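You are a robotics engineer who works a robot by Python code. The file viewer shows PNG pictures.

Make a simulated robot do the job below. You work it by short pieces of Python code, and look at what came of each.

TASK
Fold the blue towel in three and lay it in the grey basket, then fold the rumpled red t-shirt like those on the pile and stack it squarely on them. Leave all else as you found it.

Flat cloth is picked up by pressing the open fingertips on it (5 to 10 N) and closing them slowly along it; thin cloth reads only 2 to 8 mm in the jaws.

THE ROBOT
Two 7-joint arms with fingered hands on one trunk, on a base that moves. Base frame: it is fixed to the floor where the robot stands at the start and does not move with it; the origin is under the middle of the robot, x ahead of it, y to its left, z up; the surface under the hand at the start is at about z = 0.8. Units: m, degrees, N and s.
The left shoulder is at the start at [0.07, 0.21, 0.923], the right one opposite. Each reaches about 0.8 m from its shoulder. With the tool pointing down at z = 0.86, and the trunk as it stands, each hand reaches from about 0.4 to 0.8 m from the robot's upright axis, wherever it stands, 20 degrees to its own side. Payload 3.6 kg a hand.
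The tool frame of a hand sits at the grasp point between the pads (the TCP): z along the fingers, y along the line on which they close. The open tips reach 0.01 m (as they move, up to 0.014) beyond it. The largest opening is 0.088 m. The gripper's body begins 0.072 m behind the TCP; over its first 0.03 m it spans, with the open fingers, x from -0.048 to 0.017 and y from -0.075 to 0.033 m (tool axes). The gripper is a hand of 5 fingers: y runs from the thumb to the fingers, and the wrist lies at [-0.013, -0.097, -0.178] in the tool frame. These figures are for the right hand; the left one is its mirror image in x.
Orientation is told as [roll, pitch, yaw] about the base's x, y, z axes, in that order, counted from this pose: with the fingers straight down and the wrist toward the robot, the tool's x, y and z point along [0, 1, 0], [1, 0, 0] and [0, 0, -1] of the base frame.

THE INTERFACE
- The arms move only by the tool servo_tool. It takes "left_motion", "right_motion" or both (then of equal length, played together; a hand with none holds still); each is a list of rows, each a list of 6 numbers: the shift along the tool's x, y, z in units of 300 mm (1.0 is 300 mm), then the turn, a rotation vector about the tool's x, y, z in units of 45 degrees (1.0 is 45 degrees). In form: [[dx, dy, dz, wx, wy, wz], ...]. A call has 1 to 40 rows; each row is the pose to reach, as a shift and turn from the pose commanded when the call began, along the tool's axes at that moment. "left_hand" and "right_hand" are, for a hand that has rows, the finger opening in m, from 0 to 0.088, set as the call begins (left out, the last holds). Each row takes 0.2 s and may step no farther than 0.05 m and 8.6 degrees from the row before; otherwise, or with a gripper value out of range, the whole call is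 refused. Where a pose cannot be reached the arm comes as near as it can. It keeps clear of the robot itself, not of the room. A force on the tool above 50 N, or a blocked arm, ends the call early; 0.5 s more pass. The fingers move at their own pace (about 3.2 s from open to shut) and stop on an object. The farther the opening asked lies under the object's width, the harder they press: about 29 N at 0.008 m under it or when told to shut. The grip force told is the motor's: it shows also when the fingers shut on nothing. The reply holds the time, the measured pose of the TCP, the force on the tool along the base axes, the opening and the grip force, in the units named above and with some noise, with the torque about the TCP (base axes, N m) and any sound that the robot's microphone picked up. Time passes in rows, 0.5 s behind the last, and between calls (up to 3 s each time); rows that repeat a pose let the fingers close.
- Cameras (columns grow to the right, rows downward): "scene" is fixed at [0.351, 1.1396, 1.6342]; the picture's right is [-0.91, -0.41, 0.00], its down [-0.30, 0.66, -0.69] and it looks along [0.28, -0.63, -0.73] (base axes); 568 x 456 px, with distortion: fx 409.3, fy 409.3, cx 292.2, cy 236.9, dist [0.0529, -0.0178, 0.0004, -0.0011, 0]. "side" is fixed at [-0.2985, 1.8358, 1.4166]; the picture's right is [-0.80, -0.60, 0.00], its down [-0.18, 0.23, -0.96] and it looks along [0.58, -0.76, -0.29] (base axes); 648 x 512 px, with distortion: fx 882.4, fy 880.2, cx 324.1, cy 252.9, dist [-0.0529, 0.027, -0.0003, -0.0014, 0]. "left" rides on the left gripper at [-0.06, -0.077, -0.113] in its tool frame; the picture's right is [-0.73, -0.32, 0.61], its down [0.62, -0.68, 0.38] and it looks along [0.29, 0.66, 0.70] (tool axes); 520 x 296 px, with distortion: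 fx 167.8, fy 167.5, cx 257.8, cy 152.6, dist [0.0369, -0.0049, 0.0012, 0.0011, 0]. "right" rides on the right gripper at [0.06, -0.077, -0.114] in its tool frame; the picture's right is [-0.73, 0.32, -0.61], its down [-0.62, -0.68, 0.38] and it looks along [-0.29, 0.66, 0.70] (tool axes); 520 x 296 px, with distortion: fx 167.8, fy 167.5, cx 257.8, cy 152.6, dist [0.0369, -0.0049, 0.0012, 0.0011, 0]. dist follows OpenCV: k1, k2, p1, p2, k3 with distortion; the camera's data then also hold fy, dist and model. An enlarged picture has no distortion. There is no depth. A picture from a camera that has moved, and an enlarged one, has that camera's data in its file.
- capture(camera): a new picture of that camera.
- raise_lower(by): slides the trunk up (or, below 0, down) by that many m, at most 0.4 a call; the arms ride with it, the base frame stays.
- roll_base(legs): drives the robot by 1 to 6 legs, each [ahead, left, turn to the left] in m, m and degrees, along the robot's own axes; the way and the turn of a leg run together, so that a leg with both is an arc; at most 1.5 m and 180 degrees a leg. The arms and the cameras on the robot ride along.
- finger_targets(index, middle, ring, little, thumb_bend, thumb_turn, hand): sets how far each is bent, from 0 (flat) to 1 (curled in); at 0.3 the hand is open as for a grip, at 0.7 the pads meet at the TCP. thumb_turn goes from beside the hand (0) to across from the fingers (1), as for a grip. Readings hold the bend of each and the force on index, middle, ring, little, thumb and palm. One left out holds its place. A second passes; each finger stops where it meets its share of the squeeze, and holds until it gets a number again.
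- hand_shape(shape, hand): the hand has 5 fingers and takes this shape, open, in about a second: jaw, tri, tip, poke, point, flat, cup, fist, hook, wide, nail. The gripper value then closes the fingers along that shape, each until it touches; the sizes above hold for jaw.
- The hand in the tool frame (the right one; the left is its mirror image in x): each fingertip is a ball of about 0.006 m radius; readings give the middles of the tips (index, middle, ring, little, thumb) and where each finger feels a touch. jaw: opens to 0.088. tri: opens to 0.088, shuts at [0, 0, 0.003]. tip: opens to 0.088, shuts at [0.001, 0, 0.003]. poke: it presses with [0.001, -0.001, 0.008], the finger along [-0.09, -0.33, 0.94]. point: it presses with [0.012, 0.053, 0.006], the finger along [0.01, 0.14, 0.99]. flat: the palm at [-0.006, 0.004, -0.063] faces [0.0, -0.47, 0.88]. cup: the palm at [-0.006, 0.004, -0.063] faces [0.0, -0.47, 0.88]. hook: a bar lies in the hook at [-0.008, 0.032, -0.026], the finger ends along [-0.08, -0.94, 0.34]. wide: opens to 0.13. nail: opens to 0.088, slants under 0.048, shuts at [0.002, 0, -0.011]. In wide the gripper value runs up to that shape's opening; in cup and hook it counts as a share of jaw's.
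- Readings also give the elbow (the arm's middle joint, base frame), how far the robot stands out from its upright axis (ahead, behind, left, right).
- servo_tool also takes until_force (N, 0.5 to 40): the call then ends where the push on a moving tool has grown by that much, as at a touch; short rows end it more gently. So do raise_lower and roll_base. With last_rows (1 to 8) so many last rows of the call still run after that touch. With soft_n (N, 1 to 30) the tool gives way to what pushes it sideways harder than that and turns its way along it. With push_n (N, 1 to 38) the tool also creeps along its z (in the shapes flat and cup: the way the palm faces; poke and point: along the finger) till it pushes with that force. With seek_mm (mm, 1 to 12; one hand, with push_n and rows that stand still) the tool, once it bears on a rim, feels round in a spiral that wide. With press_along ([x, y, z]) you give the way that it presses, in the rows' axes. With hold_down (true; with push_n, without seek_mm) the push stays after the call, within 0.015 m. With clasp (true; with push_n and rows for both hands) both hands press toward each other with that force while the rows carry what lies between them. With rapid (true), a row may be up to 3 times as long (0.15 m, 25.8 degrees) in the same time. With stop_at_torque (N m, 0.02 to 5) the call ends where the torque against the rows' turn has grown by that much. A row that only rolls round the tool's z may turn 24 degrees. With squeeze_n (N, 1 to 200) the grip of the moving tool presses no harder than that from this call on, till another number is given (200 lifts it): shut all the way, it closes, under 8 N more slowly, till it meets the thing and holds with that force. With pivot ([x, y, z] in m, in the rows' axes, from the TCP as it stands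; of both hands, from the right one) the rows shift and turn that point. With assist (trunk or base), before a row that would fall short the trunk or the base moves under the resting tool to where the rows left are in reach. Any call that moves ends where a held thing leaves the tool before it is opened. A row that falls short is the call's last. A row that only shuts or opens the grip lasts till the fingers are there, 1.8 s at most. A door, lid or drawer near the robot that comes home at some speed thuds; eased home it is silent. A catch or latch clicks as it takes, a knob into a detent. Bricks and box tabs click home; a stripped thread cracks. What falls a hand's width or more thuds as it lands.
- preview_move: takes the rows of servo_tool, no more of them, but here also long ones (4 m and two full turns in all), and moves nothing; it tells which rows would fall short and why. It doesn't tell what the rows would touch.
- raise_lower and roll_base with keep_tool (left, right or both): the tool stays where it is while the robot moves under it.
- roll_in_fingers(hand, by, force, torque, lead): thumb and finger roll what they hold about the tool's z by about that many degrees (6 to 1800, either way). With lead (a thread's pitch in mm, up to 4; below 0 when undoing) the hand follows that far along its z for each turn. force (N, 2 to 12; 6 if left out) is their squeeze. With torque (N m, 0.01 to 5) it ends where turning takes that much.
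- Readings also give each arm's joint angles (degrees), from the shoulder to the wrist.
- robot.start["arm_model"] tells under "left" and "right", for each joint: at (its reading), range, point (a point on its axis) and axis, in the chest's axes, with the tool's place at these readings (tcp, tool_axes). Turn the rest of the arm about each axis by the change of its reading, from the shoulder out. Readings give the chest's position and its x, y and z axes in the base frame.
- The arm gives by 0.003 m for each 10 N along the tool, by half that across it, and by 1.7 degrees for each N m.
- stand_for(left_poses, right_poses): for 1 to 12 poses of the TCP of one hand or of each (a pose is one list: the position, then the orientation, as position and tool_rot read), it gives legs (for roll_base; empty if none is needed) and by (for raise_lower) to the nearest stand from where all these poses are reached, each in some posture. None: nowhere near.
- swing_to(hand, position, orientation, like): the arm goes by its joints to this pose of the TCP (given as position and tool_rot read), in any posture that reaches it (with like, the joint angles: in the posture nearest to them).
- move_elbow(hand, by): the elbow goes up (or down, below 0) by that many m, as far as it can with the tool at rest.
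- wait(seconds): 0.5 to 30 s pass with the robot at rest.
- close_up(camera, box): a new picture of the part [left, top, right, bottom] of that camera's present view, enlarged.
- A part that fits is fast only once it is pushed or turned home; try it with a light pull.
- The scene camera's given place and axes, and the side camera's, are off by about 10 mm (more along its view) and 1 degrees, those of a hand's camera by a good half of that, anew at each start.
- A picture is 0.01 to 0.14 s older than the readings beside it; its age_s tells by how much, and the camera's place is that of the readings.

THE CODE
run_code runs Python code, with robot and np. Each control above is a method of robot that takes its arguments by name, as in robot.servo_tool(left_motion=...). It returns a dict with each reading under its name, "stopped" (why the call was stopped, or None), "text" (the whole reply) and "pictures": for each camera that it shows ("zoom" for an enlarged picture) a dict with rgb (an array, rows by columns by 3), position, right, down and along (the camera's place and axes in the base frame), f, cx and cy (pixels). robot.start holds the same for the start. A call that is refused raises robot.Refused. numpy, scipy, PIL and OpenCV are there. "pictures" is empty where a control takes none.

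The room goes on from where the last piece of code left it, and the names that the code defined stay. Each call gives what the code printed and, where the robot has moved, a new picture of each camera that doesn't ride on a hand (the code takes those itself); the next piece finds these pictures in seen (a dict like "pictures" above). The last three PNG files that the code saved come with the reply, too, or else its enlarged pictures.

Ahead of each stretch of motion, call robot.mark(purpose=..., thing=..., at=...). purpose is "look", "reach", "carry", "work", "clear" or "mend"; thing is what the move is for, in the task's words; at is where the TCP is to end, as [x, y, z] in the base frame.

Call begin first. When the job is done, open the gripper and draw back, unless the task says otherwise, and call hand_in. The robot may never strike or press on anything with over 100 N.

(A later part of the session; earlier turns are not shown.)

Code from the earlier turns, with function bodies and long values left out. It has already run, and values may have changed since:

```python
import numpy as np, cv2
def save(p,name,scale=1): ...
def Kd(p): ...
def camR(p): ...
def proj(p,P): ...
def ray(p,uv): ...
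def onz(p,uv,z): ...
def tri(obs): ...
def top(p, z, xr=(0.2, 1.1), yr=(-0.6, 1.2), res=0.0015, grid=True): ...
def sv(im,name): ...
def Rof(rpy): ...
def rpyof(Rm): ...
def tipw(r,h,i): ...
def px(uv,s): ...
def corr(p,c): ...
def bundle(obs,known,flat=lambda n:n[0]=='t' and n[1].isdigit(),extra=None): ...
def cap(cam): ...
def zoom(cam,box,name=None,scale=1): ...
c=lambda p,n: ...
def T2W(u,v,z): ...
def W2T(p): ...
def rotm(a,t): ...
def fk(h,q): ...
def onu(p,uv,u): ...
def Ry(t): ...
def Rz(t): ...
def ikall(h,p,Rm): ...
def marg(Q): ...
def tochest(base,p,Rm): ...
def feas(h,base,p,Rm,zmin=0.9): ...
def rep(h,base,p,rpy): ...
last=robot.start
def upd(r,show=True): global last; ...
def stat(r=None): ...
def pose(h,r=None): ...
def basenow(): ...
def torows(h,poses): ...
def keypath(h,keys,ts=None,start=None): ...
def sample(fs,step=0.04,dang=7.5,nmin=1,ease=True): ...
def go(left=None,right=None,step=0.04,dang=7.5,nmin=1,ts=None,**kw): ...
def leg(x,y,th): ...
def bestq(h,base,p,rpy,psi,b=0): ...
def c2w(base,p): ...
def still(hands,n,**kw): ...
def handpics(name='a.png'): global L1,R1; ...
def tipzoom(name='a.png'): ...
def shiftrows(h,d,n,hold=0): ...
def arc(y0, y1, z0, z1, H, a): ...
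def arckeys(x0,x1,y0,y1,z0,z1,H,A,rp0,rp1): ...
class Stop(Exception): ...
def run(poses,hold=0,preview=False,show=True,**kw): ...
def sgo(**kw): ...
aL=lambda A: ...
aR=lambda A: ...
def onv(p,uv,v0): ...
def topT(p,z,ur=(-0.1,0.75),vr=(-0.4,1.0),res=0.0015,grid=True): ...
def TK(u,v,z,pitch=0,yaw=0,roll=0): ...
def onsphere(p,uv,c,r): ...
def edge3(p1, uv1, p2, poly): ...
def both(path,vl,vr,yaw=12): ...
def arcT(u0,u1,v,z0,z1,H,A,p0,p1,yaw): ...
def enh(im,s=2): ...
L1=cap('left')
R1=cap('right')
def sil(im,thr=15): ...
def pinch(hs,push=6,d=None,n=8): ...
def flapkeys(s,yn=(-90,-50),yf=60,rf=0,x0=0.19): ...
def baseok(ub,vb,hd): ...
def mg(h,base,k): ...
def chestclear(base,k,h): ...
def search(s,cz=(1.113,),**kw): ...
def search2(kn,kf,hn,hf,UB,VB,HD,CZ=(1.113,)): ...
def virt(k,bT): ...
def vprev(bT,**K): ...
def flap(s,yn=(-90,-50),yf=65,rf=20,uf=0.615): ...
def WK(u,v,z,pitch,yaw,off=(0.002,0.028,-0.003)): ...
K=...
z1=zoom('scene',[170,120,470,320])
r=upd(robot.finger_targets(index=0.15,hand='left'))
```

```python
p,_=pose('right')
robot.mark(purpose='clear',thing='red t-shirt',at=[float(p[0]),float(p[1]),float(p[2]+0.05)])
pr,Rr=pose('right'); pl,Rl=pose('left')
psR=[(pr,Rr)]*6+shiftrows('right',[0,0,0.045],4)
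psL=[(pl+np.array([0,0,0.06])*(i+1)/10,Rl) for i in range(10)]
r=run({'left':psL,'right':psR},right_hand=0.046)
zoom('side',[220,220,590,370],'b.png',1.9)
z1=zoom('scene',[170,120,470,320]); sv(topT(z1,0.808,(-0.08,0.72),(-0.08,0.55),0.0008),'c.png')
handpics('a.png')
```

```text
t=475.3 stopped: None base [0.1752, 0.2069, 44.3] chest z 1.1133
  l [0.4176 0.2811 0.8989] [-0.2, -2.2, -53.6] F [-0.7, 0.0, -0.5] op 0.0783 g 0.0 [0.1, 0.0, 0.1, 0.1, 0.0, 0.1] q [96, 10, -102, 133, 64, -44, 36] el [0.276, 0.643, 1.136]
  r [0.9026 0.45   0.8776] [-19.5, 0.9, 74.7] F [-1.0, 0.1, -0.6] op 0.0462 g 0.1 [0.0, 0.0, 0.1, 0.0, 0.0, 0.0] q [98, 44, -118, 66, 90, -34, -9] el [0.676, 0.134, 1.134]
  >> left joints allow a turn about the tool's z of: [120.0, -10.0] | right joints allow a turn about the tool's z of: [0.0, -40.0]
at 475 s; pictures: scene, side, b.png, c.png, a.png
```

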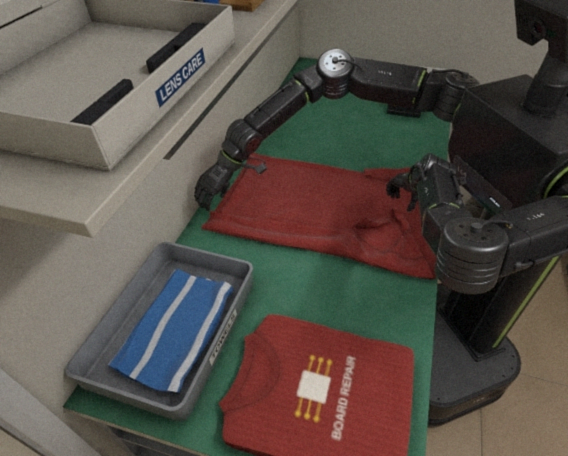

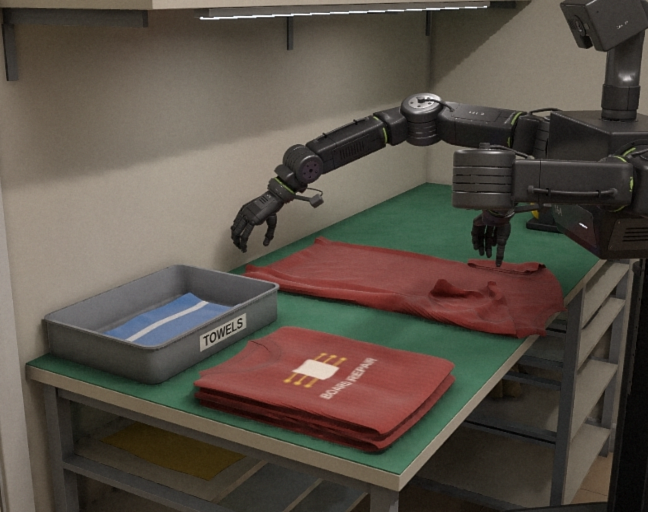

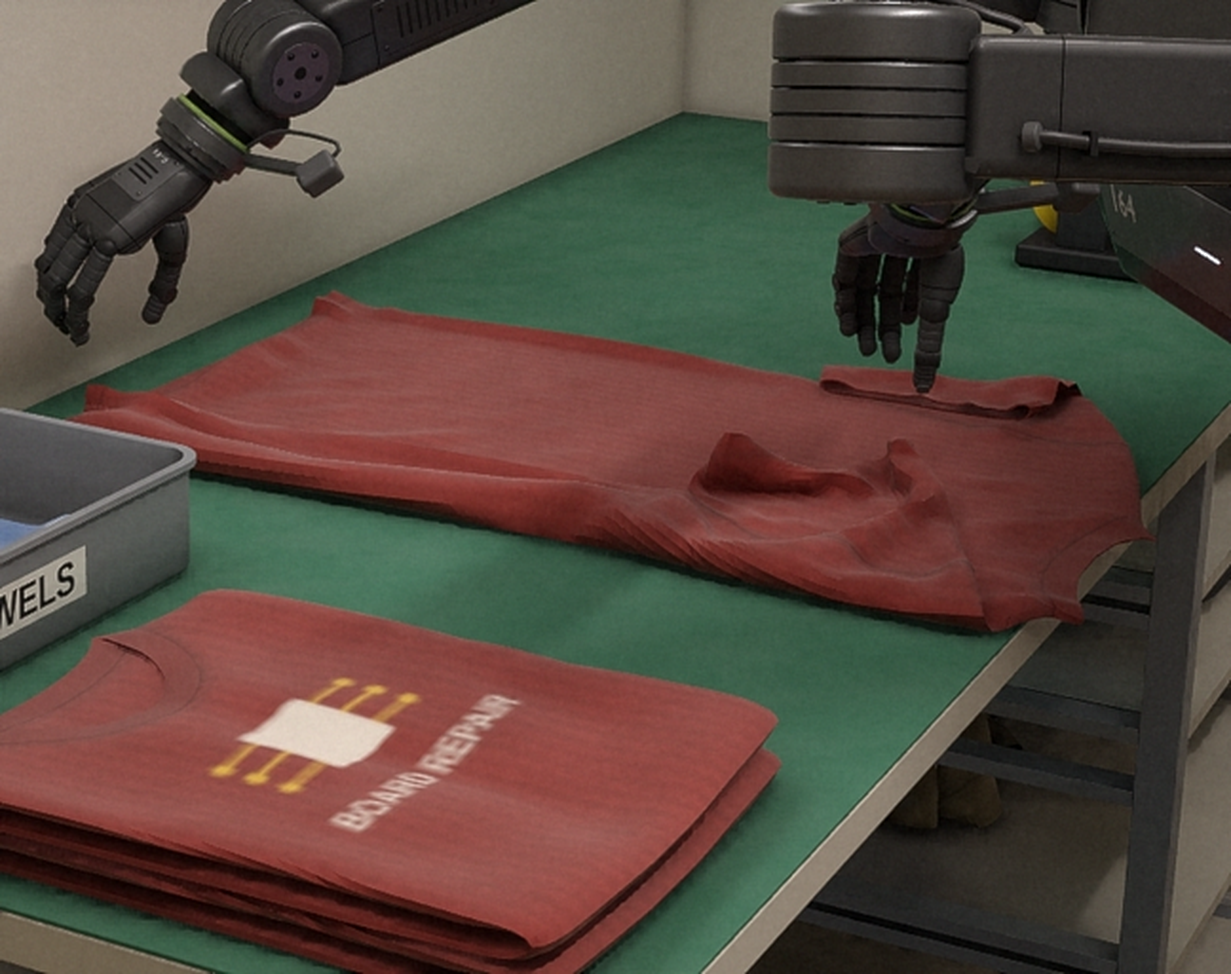

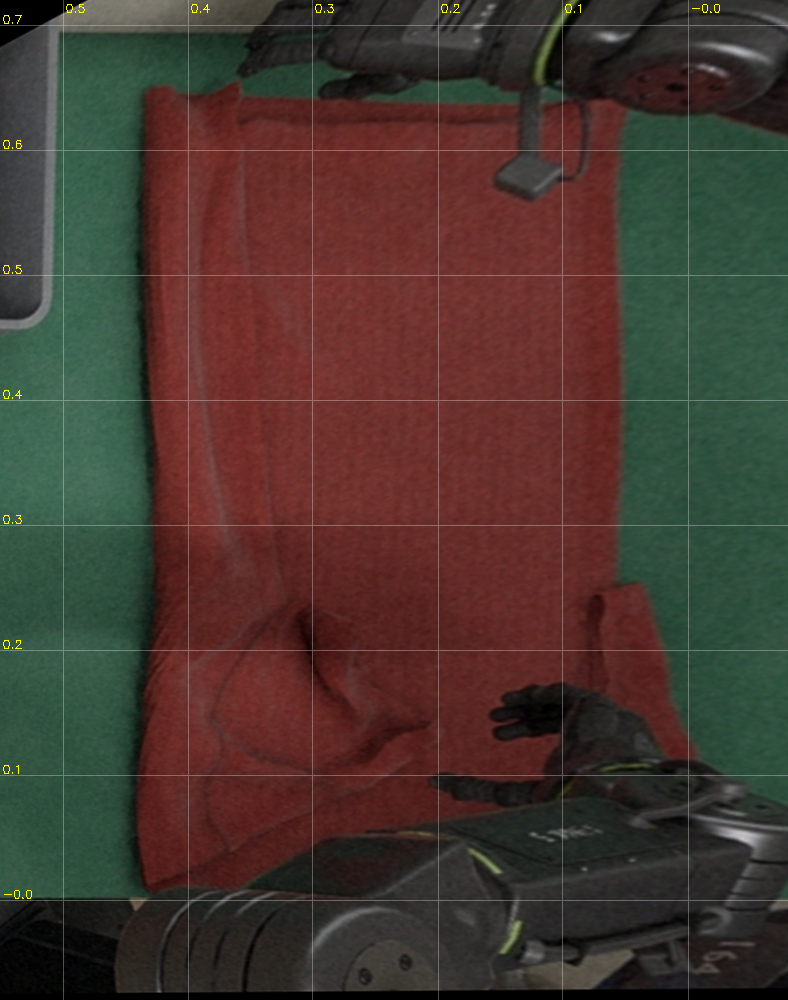

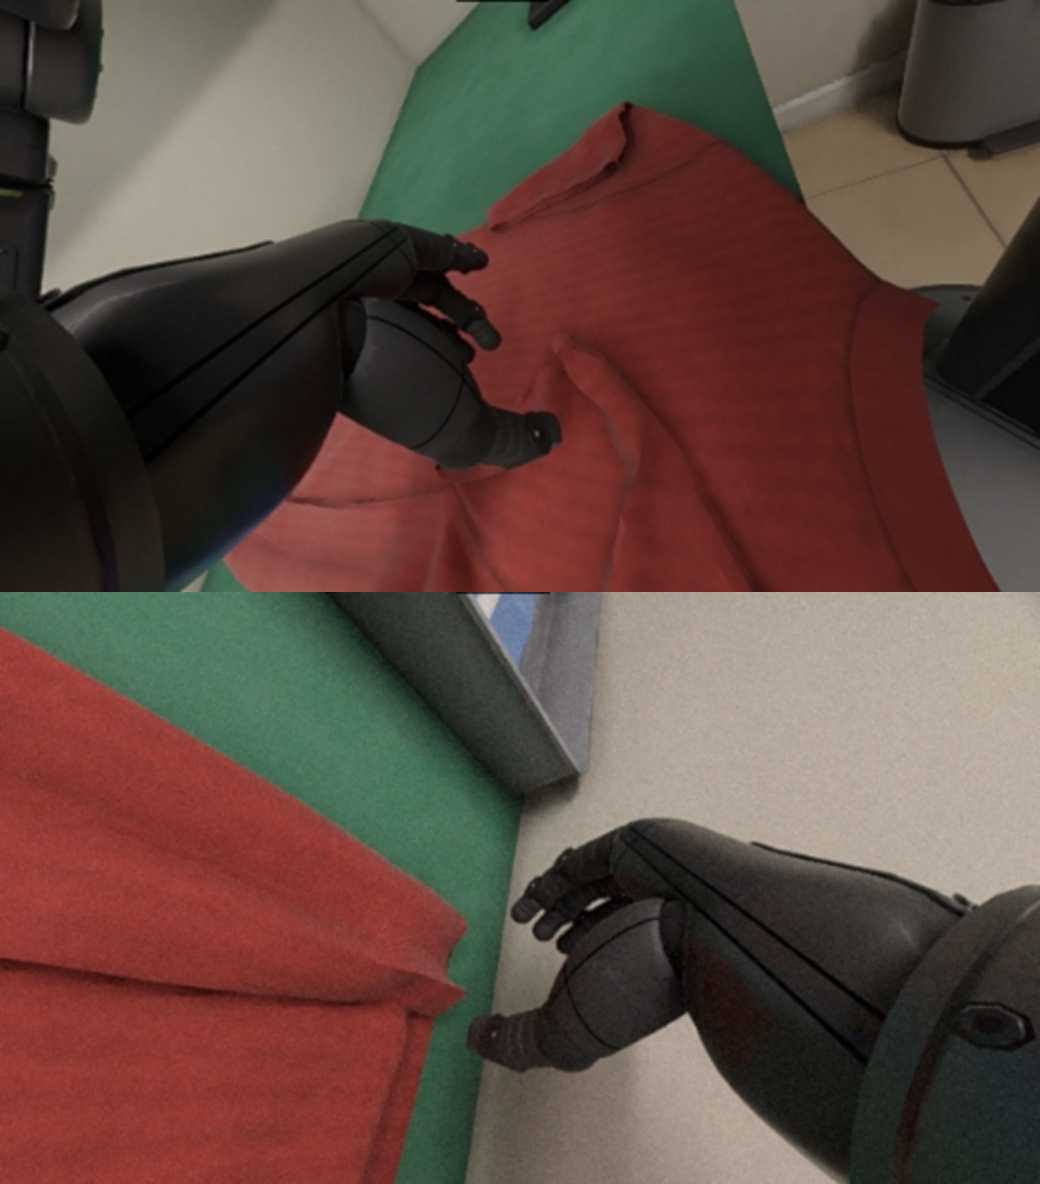

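```python
S1=zoom('side',[450,245,570,300],'a.png',1.8)
C1=zoom('scene',[345,150,445,210],'b.png',1.8)
Lz=zoom('left',[225,30,375,130],'c.png',1.8)
print(S1['rgb'].shape,C1['rgb'].shape,Lz['rgb'].shape)
```

```text
(513, 648, 3) (453, 568, 3) (295, 520, 3)
at 475 s; pictures: a.png, b.png, c.png
```

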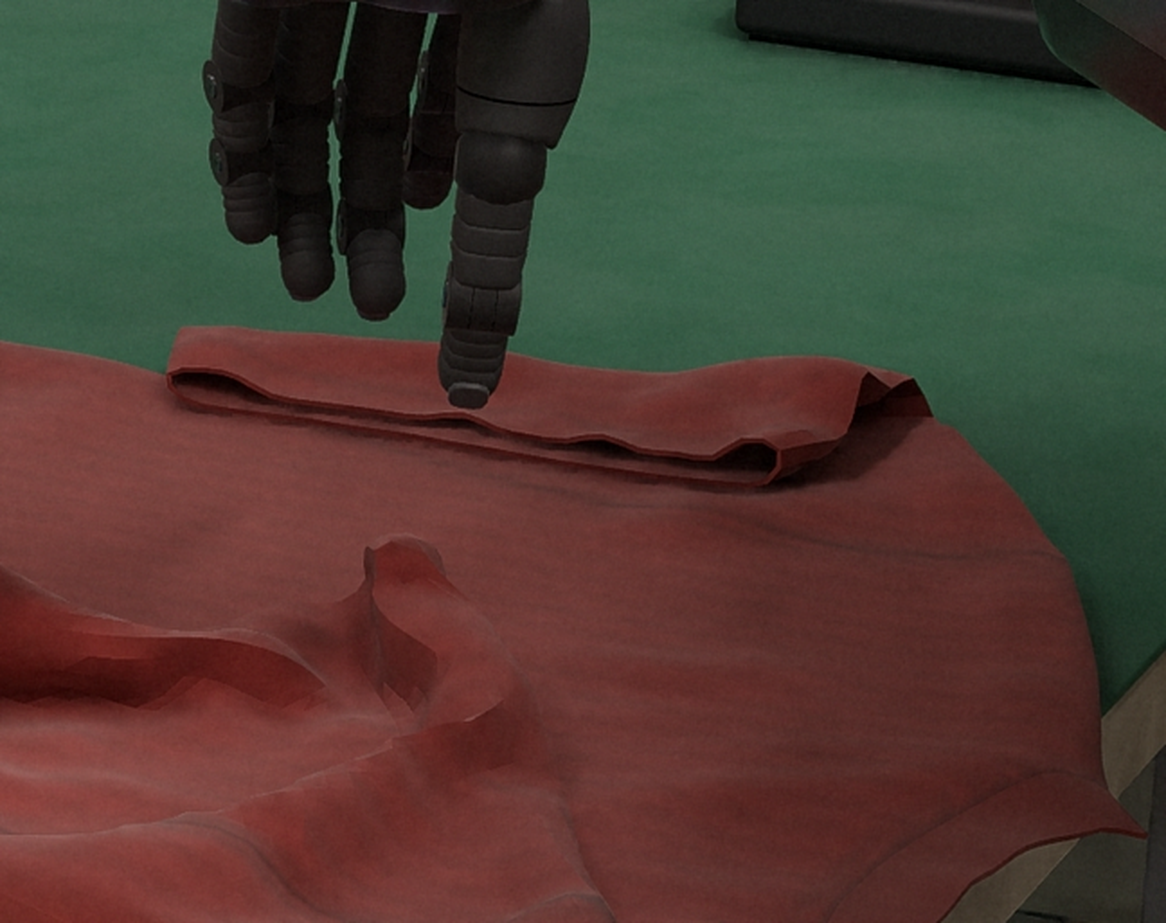

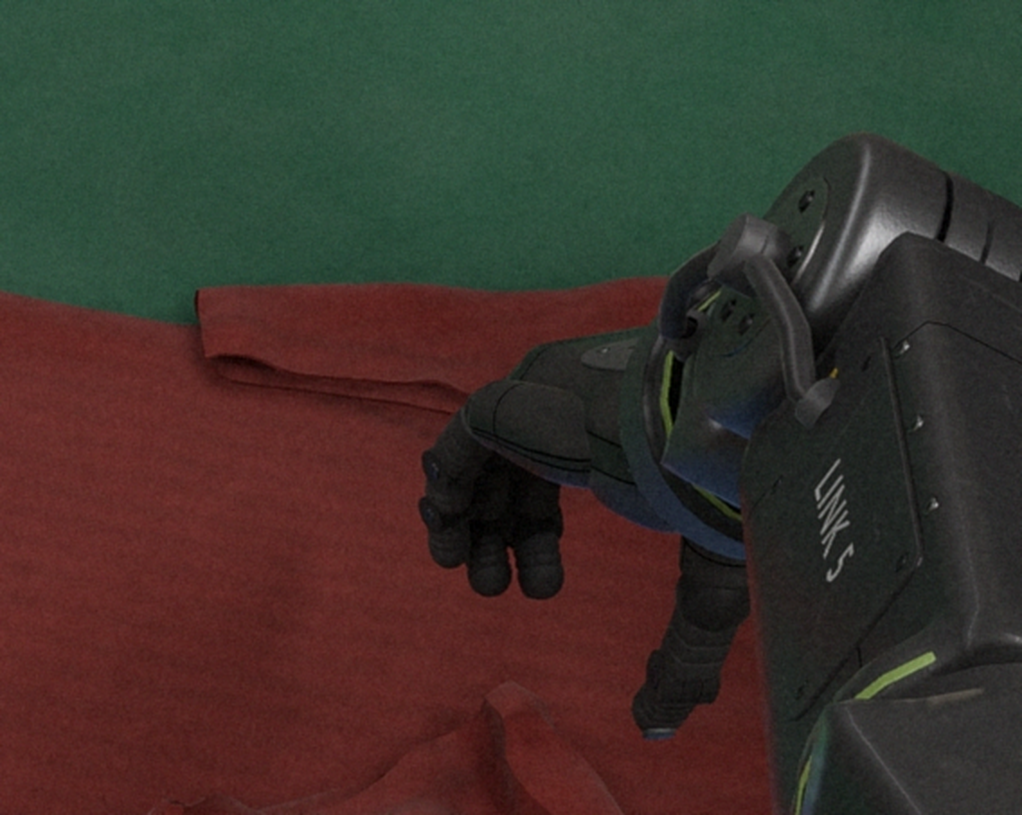

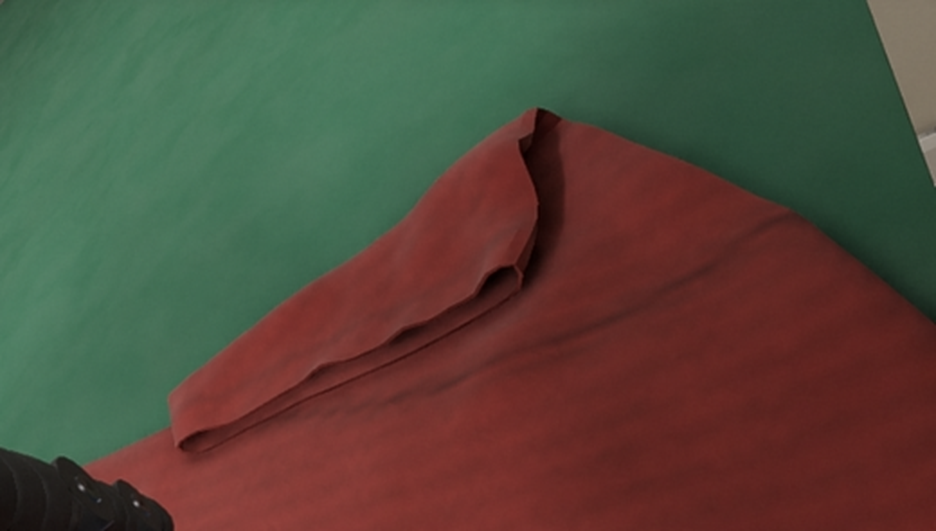

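```python
s=1.8
for nm,a,b in[('top corner',(778,460),(520,275)),('top root',(866,373),(538,109)),('low corner',(168,378),(180,447))]:
    X,res=tri([(S1,np.array(a)/s),(Lz,np.array(b)/s)]); print(nm,np.round(W2T(X),4),res)
for nm,b in[('sh seam',(790,210)),('edge',(575,122))]:
    print(nm,np.round(W2T(onz(Lz,np.array(b)/s,0.804)),4))
for nm,b in[('sh seam',(1062,556)),('collar tip',(1146,835))]:
    print(nm,np.round(W2T(onz(S1,np.array(b)/s,0.804)),4))
S2=zoom('side',[280,220,380,275],'a.png',1.6)
C2=zoom('scene',[210,135,310,195],'b.png',1.6)
```

```text
top corner [0.1007 0.0702 0.8123] [array([-2.9, -0.2]), array([ 1.7, -1.1])]
top root [0.0948 0.0042 0.8164] [array([ 9.6, -1. ]), array([-5.5,  6. ])]
low corner [0.2452 0.0751 0.8103] [array([-1.3, -1.1]), array([0.9, 0.2])]
sh seam [[0.031  0.0832 0.804 ]]
edge [[ 0.0833 -0.0004  0.804 ]]
sh seam [[0.0311 0.0802 0.804 ]]
collar tip [[-0.032   0.2474  0.804 ]]
at 475 s; pictures: a.png, b.png
```

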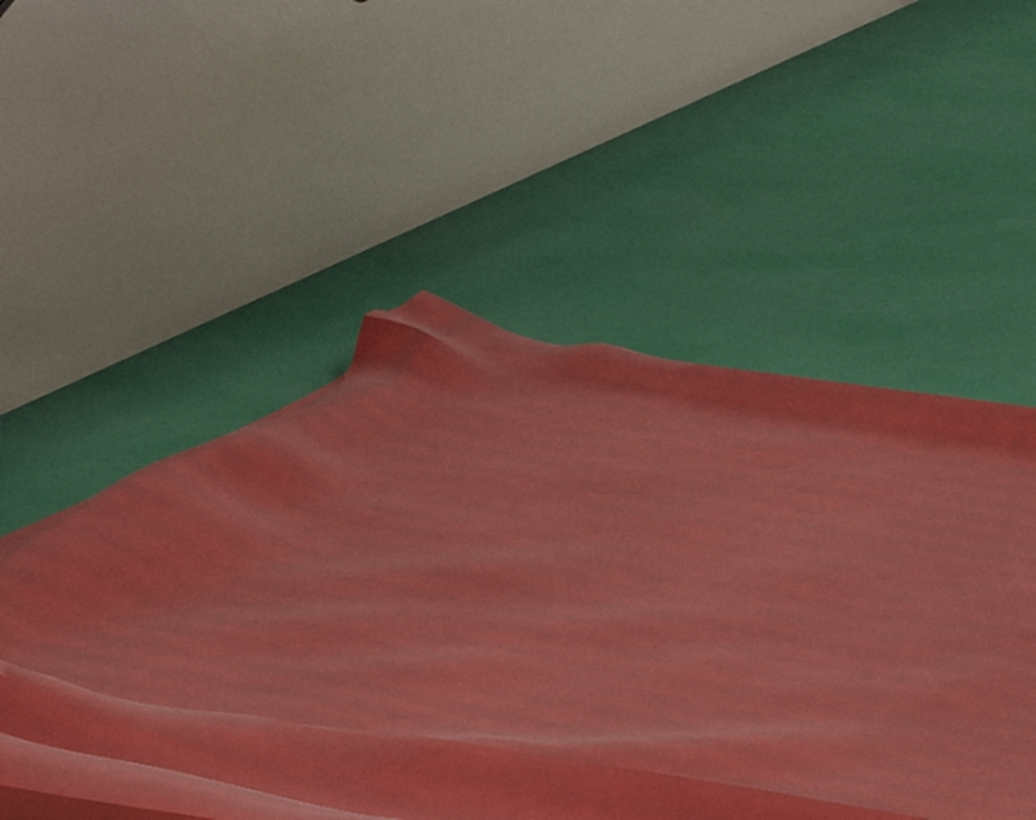

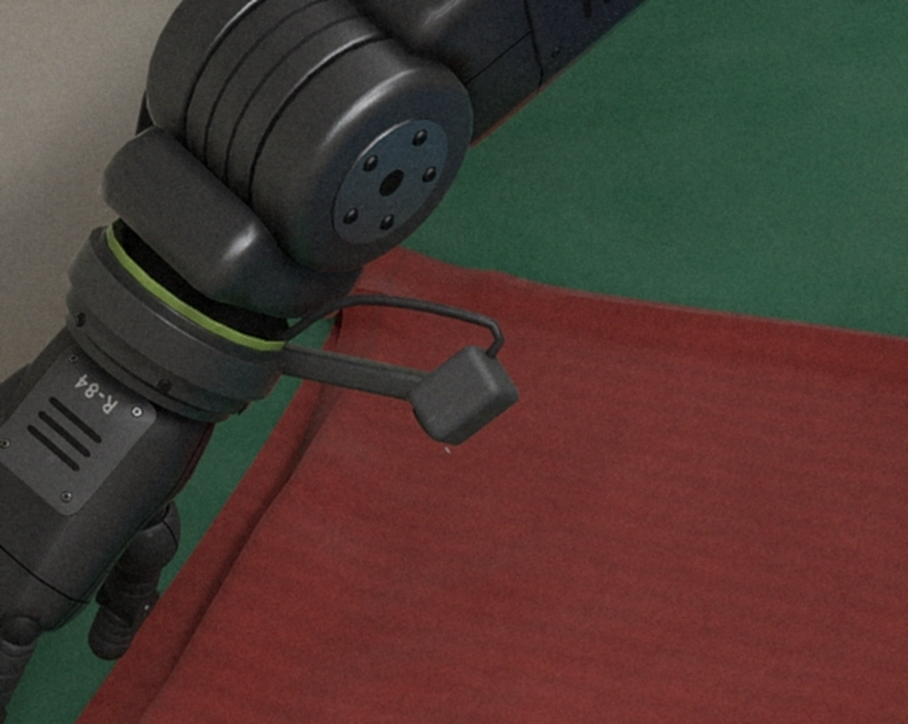

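```python
def rflap(yn=(70,60),yf=-66,rf=20,uf=0.612):
    N=[(0.115,0.045,0.87),(0.115,0.045,0.816),(0.115,0.05,0.93),(0.118,0.14,0.985),(0.125,0.25,0.955),(0.128,0.335,0.845)]
    F=[(uf,0.068,0.87),(uf,0.068,0.81),(uf,0.085,0.86),(uf,0.13,0.885),(uf,0.185,0.865),(uf,0.212,0.831)]
    kn=[TK(u,v,z,0,(yn[0]+(yn[1]-yn[0])*max(i-1,0)/4)) for i,(u,v,z) in enumerate(N)]
    kf=[TK(u,v,z,2,yf,rf) for u,v,z in F]
    return kn,kf
import time
t0=time.time()
for yn in[(60,60),(75,60)]:
    kn,kf=rflap(yn)
    res=search2(kn[1:],kf[1:],'right','left',[-0.14,-0.12,-0.10],[0.27,0.30,0.33,0.36,0.39],[-35,-45,-55])
    print(yn,res[:8],time.time()-t0)
```

```text
(60, 60) [(np.float64(20.5), np.float64(0.022), -0.14, 0.39, -55, 1.113), (np.float64(15.1), np.float64(0.021), -0.12, 0.39, -45, 1.113), (np.float64(17.8), np.float64(0.014), -0.14, 0.36, -45, 1.113), (np.float64(22.2), np.float64(0.01), -0.12, 0.39, -55, 1.113), (np.float64(10.7), np.float64(0.007), -0.1, 0.39, -45, 1.113), (np.float64(14.7), np.float64(0.0), -0.12, 0.36, -45, 1.113), (np.float64(18.5), np.float64(-0.001), -0.1, 0.39, -55, 1.113), (np.float64(16.0), np.float64(-0.003), -0.14, 0.36, -55, 1.113)] 0.3514857292175293
(75, 60) [(np.float64(20.5), np.float64(0.022), -0.14, 0.39, -55, 1.113), (np.float64(15.8), np.float64(0.021), -0.12, 0.39, -45, 1.113), (np.float64(17.8), np.float64(0.014), -0.14, 0.36, -45, 1.113), (np.float64(22.1), np.float64(0.01), -0.12, 0.39, -55, 1.113), (np.float64(12.0), np.float64(0.007), -0.1, 0.39, -45, 1.113), (np.float64(16.0), np.float64(0.0), -0.12, 0.36, -45, 1.113), (np.float64(19.9), np.float64(-0.001), -0.1, 0.39, -55, 1.113), (np.float64(16.0), np.float64(-0.003), -0.14, 0.36, -55, 1.113)] 0.646350622177124
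at 475 s; pictures: none, as the robot has not moved
```

```python
for yn in[(75,60),(80,75)]:
    kn,kf=rflap(yn)
    res=search2(kn[1:],kf[1:],'right','left',[-0.18,-0.16,-0.14,-0.12],[0.36,0.39,0.42,0.45],[-35,-42,-50,-58],CZ=(1.113,1.16))
    print(yn)
    for x in res[:8]: print('  ',[float(y) for y in x])
```

```text
(75, 60)
   [14.7, 0.057, -0.12, 0.45, -58.0, 1.113]
   [20.4, 0.044, -0.12, 0.42, -58.0, 1.16]
   [17.1, 0.042, -0.14, 0.42, -58.0, 1.113]
   [10.5, 0.053, -0.14, 0.42, -58.0, 1.16]
   [11.8, 0.041, -0.16, 0.39, -58.0, 1.16]
   [13.8, 0.039, -0.12, 0.42, -50.0, 1.113]
   [19.4, 0.032, -0.14, 0.39, -58.0, 1.16]
   [20.5, 0.032, -0.12, 0.39, -50.0, 1.16]
(80, 75)
   [17.2, 0.066, -0.12, 0.42, -58.0, 1.16]
   [13.8, 0.057, -0.12, 0.42, -50.0, 1.113]
   [13.5, 0.053, -0.16, 0.39, -58.0, 1.113]
   [17.0, 0.053, -0.14, 0.39, -58.0, 1.16]
   [17.0, 0.052, -0.14, 0.39, -50.0, 1.113]
   [20.5, 0.052, -0.12, 0.39, -50.0, 1.16]
   [12.2, 0.056, -0.14, 0.42, -58.0, 1.113]
   [11.8, 0.062, -0.16, 0.39, -58.0, 1.16]
at 475 s; pictures: none, as the robot has not moved
```

```python
bT=(-0.13,0.395,-51)
kn,kf=rflap((78,70))
print([baseok(-0.134+0.004*a+0.035*np.sin(np.pi*a)*sg,0.224+0.171*a,37.6-88.6*a) for sg in(1,-1) for a in np.linspace(0,1,9)])
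kn0=TK(0.115,0.045,0.92,0,78); kf0=TK(0.50,0.13,0.93,2,-62,14)
a=virt(kn0,bT); b=virt(kf0,bT)
print(W2T(a[0]),a[1],W2T(b[0]),b[1])
r=go(preview=True,left=[b],right=[a])
r=vprev(bT,left=[kf0]+kf,right=[kn0]+kn)
```

```text
[True, True, True, True, True, True, True, True, True, True, True, True, True, True, True, True, True, True]
[0.2223 0.4604 0.92  ] [0, 0, 173.3] [0.1467 0.8474 0.93  ] [14, 2, 33.3]
16 rows: every row is in reach
12 rows: every row is in reach
at 475 s; pictures: scene, side
```

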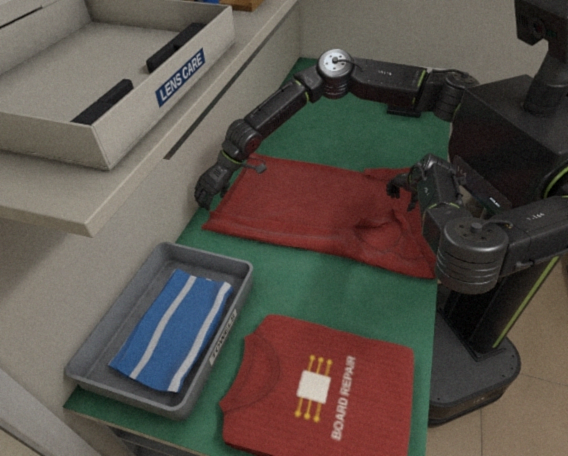

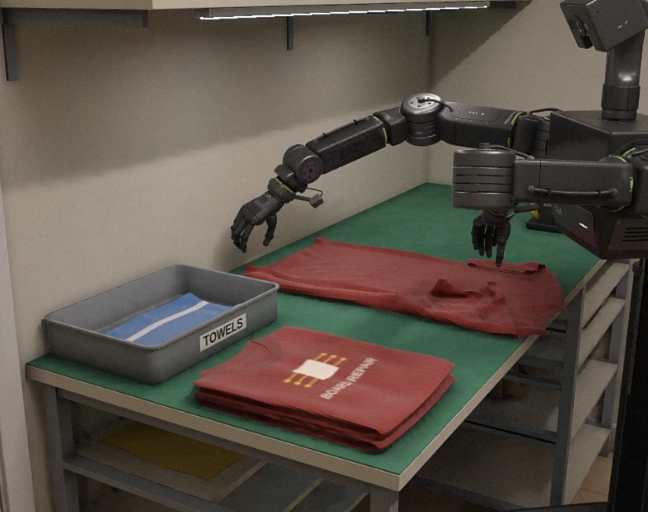

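```python
robot.mark(purpose='reach',thing='red t-shirt',at=[float(x) for x in kn0[0]])
r=go(left=[b],right=[a],left_hand=0.046,right_hand=0.03)
w=T2W(bT[0],bT[1],0)
r=upd(robot.roll_base(legs=[leg(w[0],w[1],6.7+bT[2])]))
print(W2T(pose('left')[0]),W2T(pose('right')[0]))
handpics('a.png')
z1=zoom('scene',[170,120,470,320]); sv(topT(z1,0.808,(-0.08,0.72),(-0.08,0.55),0.0008),'c.png')
```

```text
t=479.8 stopped: None base [0.1752, 0.2069, 44.3] chest z 1.1131
  l [0.3789 0.8586 0.9308] [13.9, 1.8, 33.3] F [-1.0, -0.1, -0.4] op 0.0462 g 0.0 [0.0, 0.1, 0.0, 0.0, 0.0, 0.0] q [106, 58, -112, 97, 67, -56, 33] el [0.035, 0.713, 1.154]
  r [0.5006 0.4841 0.9185] [0.1, 0.4, 173.1] F [-0.4, 0.0, -0.3] op 0.0306 g 0.0 [0.0, 0.1, 0.1, 0.0, 0.0, 0.0] q [95, 32, -99, 98, 128, -69, -72] el [0.663, 0.2, 1.132]
  >> left joints allow a turn about the tool's z of: [80.0, -80.0] | right joints allow a turn about the tool's z of: [60.0, -50.0]
t=483.8 stopped: None base [0.1569, 0.3775, -43.6] chest z 1.1131
  l [0.8108 0.2001 0.9312] [13.9, 1.8, -54.5] F [-0.2, 0.3, -0.8] op 0.0462 g 0.1 [0.0, 0.1, 0.1, 0.0, 0.1, 0.0] q [106, 58, -112, 97, 67, -56, 33] el [0.652, 0.538, 1.154]
  r [0.4409 0.064  0.9187] [0.1, 0.4, 85.3] F [0.1, 0.1, -0.1] op 0.0306 g 0.1 [0.0, 0.1, 0.0, 0.0, 0.0, 0.1] q [95, 32, -99, 98, 128, -69, -72] el [0.163, -0.11, 1.132]
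[0.4969 0.1431 0.9312] [0.1136 0.0511 0.9187]
at 484 s; pictures: scene, side, a.png, c.png
```

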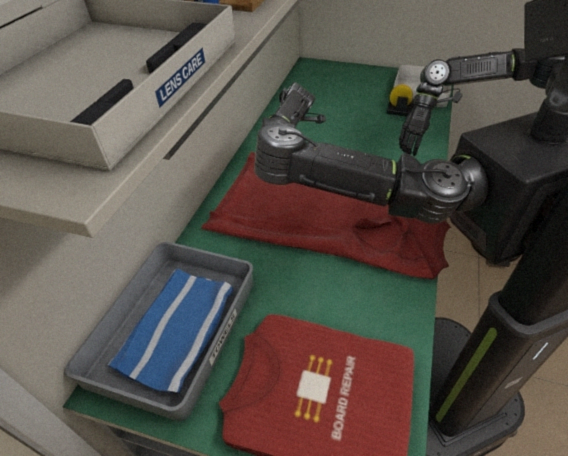

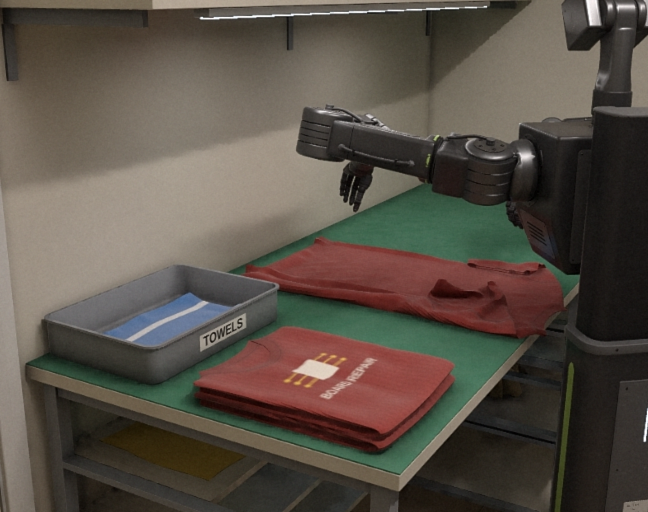

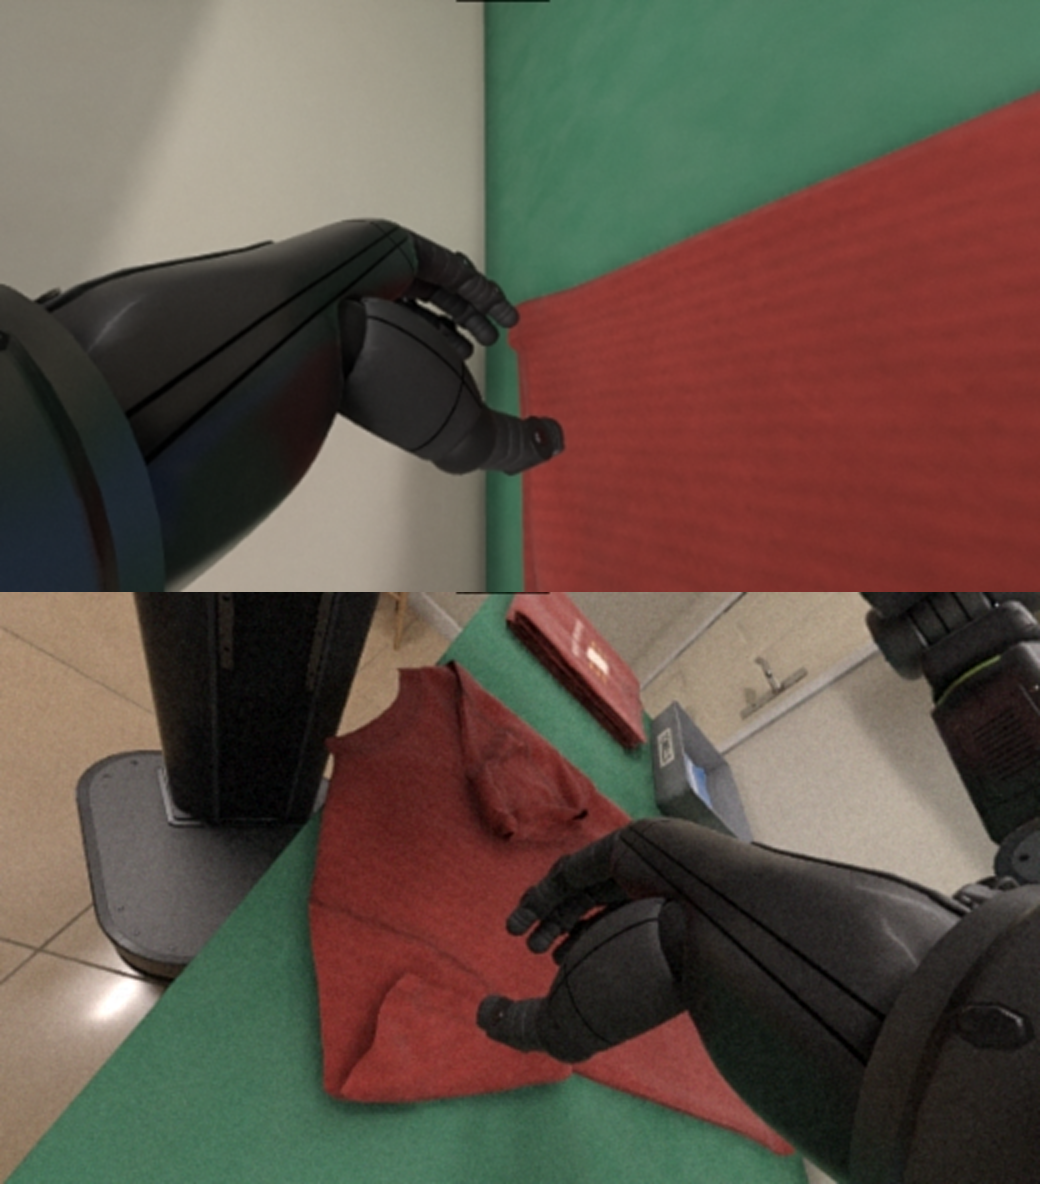

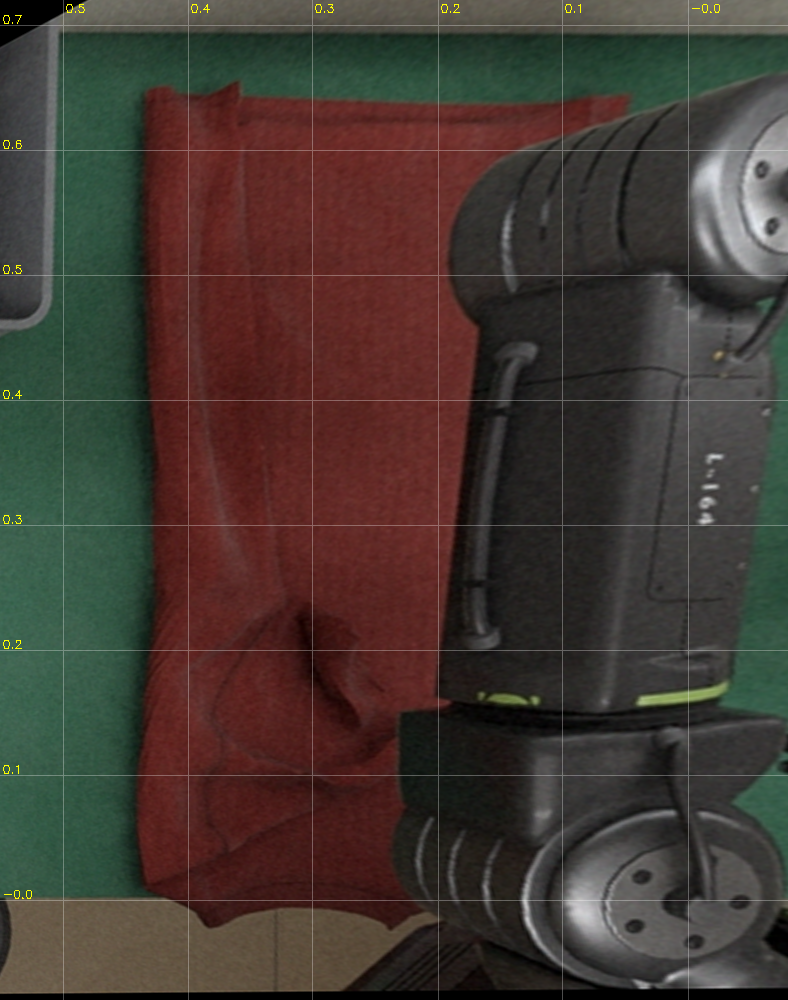

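```python
print('top corner',W2T(onz(R1,(410/2,(974-592)/2),0.8155)))
print('root',W2T(onz(R1,(342/2,(1098-592)/2),0.812)), 'seam',W2T(onz(R1,(311/2,(902-592)/2),0.804)))
print('hem corner',W2T(onz(L1,(515/2,305/2),0.812)),'edge',W2T(onz(L1,[(600/2,277/2),(700/2,235/2),(900/2,148/2)],0.804)),'hem',W2T(onz(L1,[(521/2,400/2),(524/2,560/2)],0.803)))
S2=zoom('side',[280,220,380,275])
C2=zoom('scene',[215,140,295,190],'b.png',1.4)
Lz=zoom('left',[225,115,345,195],'c.png',1.8)
Rz_=zoom('right',[140,140,290,270],'a.png',1.8)
```

```text
top corner [[0.1021 0.0671 0.8155]]
root [[ 0.0935 -0.0056  0.812 ]] seam [[0.0293 0.0897 0.804 ]]
hem corner [[0.6302 0.0495 0.812 ]] edge [[0.5324 0.052  0.804 ]
 [0.4538 0.0507 0.804 ]
 [0.366  0.0476 0.804 ]] hem [[0.6363 0.1423 0.803 ]
 [0.64   0.2674 0.803 ]]
at 484 s; pictures: b.png, c.png, a.png
```

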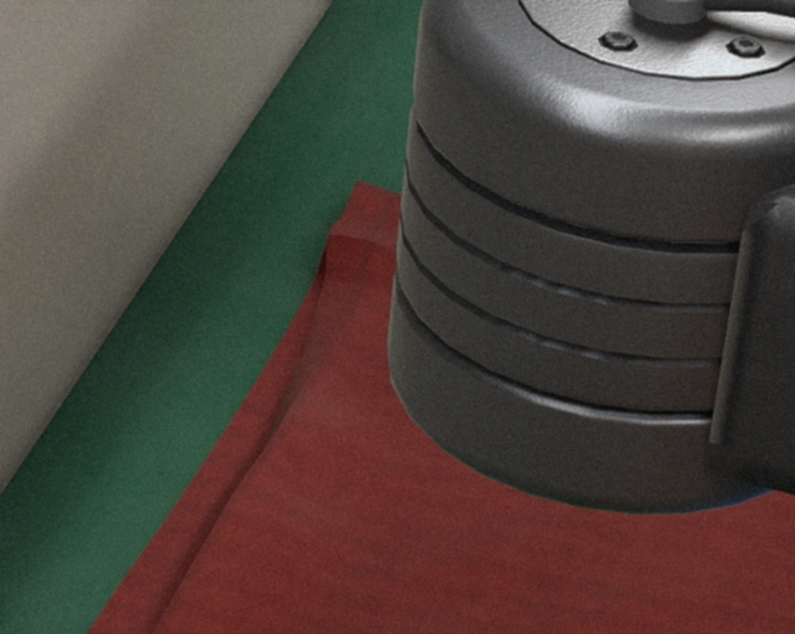

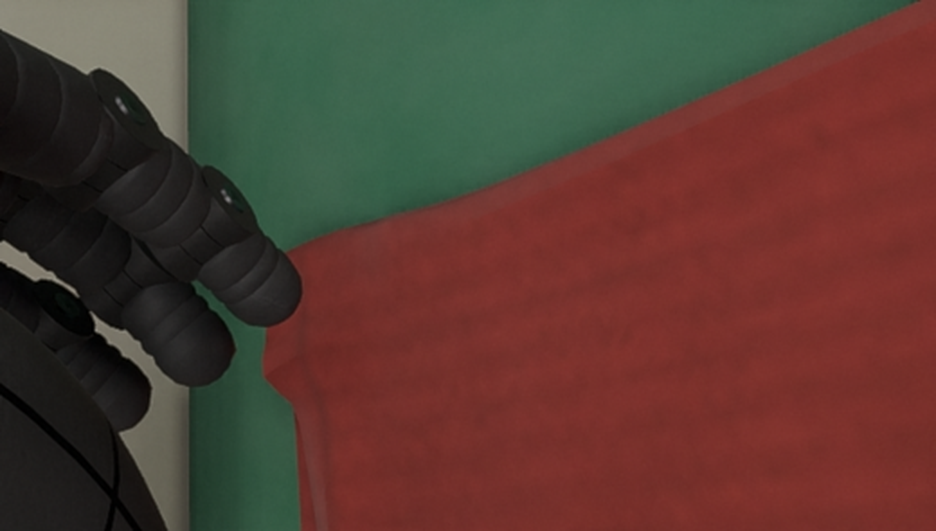

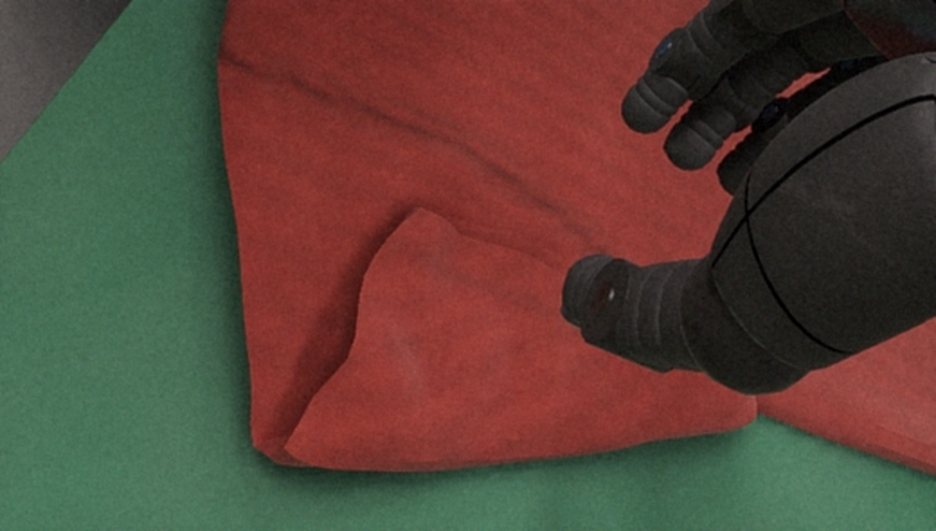

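```python
kN=TK(0.115,0.040,0.824,0,78); kF=TK(0.612,0.066,0.815,2,-66,20)
robot.mark(purpose='reach',thing='red t-shirt',at=[float(x) for x in kN[0]])
r=sgo(left=[TK(0.603,0.071,0.868,2,-66,20),kF],right=[TK(0.115,0.041,0.865,0,78),kN],step=0.025)
for h in('left','right'):
    p,Rm=pose(h); print(h,np.round(W2T(p),4)); print(np.round([W2T(p+Rm@np.array(t)) for t in last[h+'_fingertips']],4))
tipzoom('a.png')
zoom('side',[220,200,590,350],'b.png',1.9)
```

```text
10 rows: every row is in reach
t=487.0 stopped: None base [0.1568, 0.3775, -43.6] chest z 1.1142
  l [0.9339 0.1368 0.8152] [20.0, 1.8, -59.2] F [-0.5, 0.3, -0.6] op 0.0462 g 0.0 [0.1, 0.1, 0.0, 0.0, 0.1, 0.0] q [82, 30, -104, 38, 82, -36, -5] el [0.641, 0.391, 1.069]
  r [0.4434 0.0533 0.8239] [-0.1, 0.0, 84.8] F [0.4, 0.4, 0.1] op 0.0306 g 0.0 [0.0, 0.1, 0.0, 0.0, 0.0, 0.0] q [84, 31, -102, 92, 122, -63, -80] el [0.169, -0.106, 1.081]
  >> left joints allow a turn about the tool's z of: [0.0, 0.0] | right joints allow a turn about the tool's z of: [50.0, -100.0]
left [0.6118 0.0659 0.8152]
[[0.6204 0.0377 0.8098]
 [0.6323 0.0436 0.8143]
 [0.6443 0.0478 0.8212]
 [0.6526 0.0504 0.8361]
 [0.6002 0.0937 0.8131]]
right [0.1149 0.0402 0.8239]
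[[0.1149 0.0616 0.8204]
 [0.1285 0.0592 0.8211]
 [0.1417 0.057  0.8238]
 [0.1529 0.0554 0.8336]
 [0.1109 0.0191 0.822 ]]
at 487 s; pictures: scene, side, a.png, b.png
```

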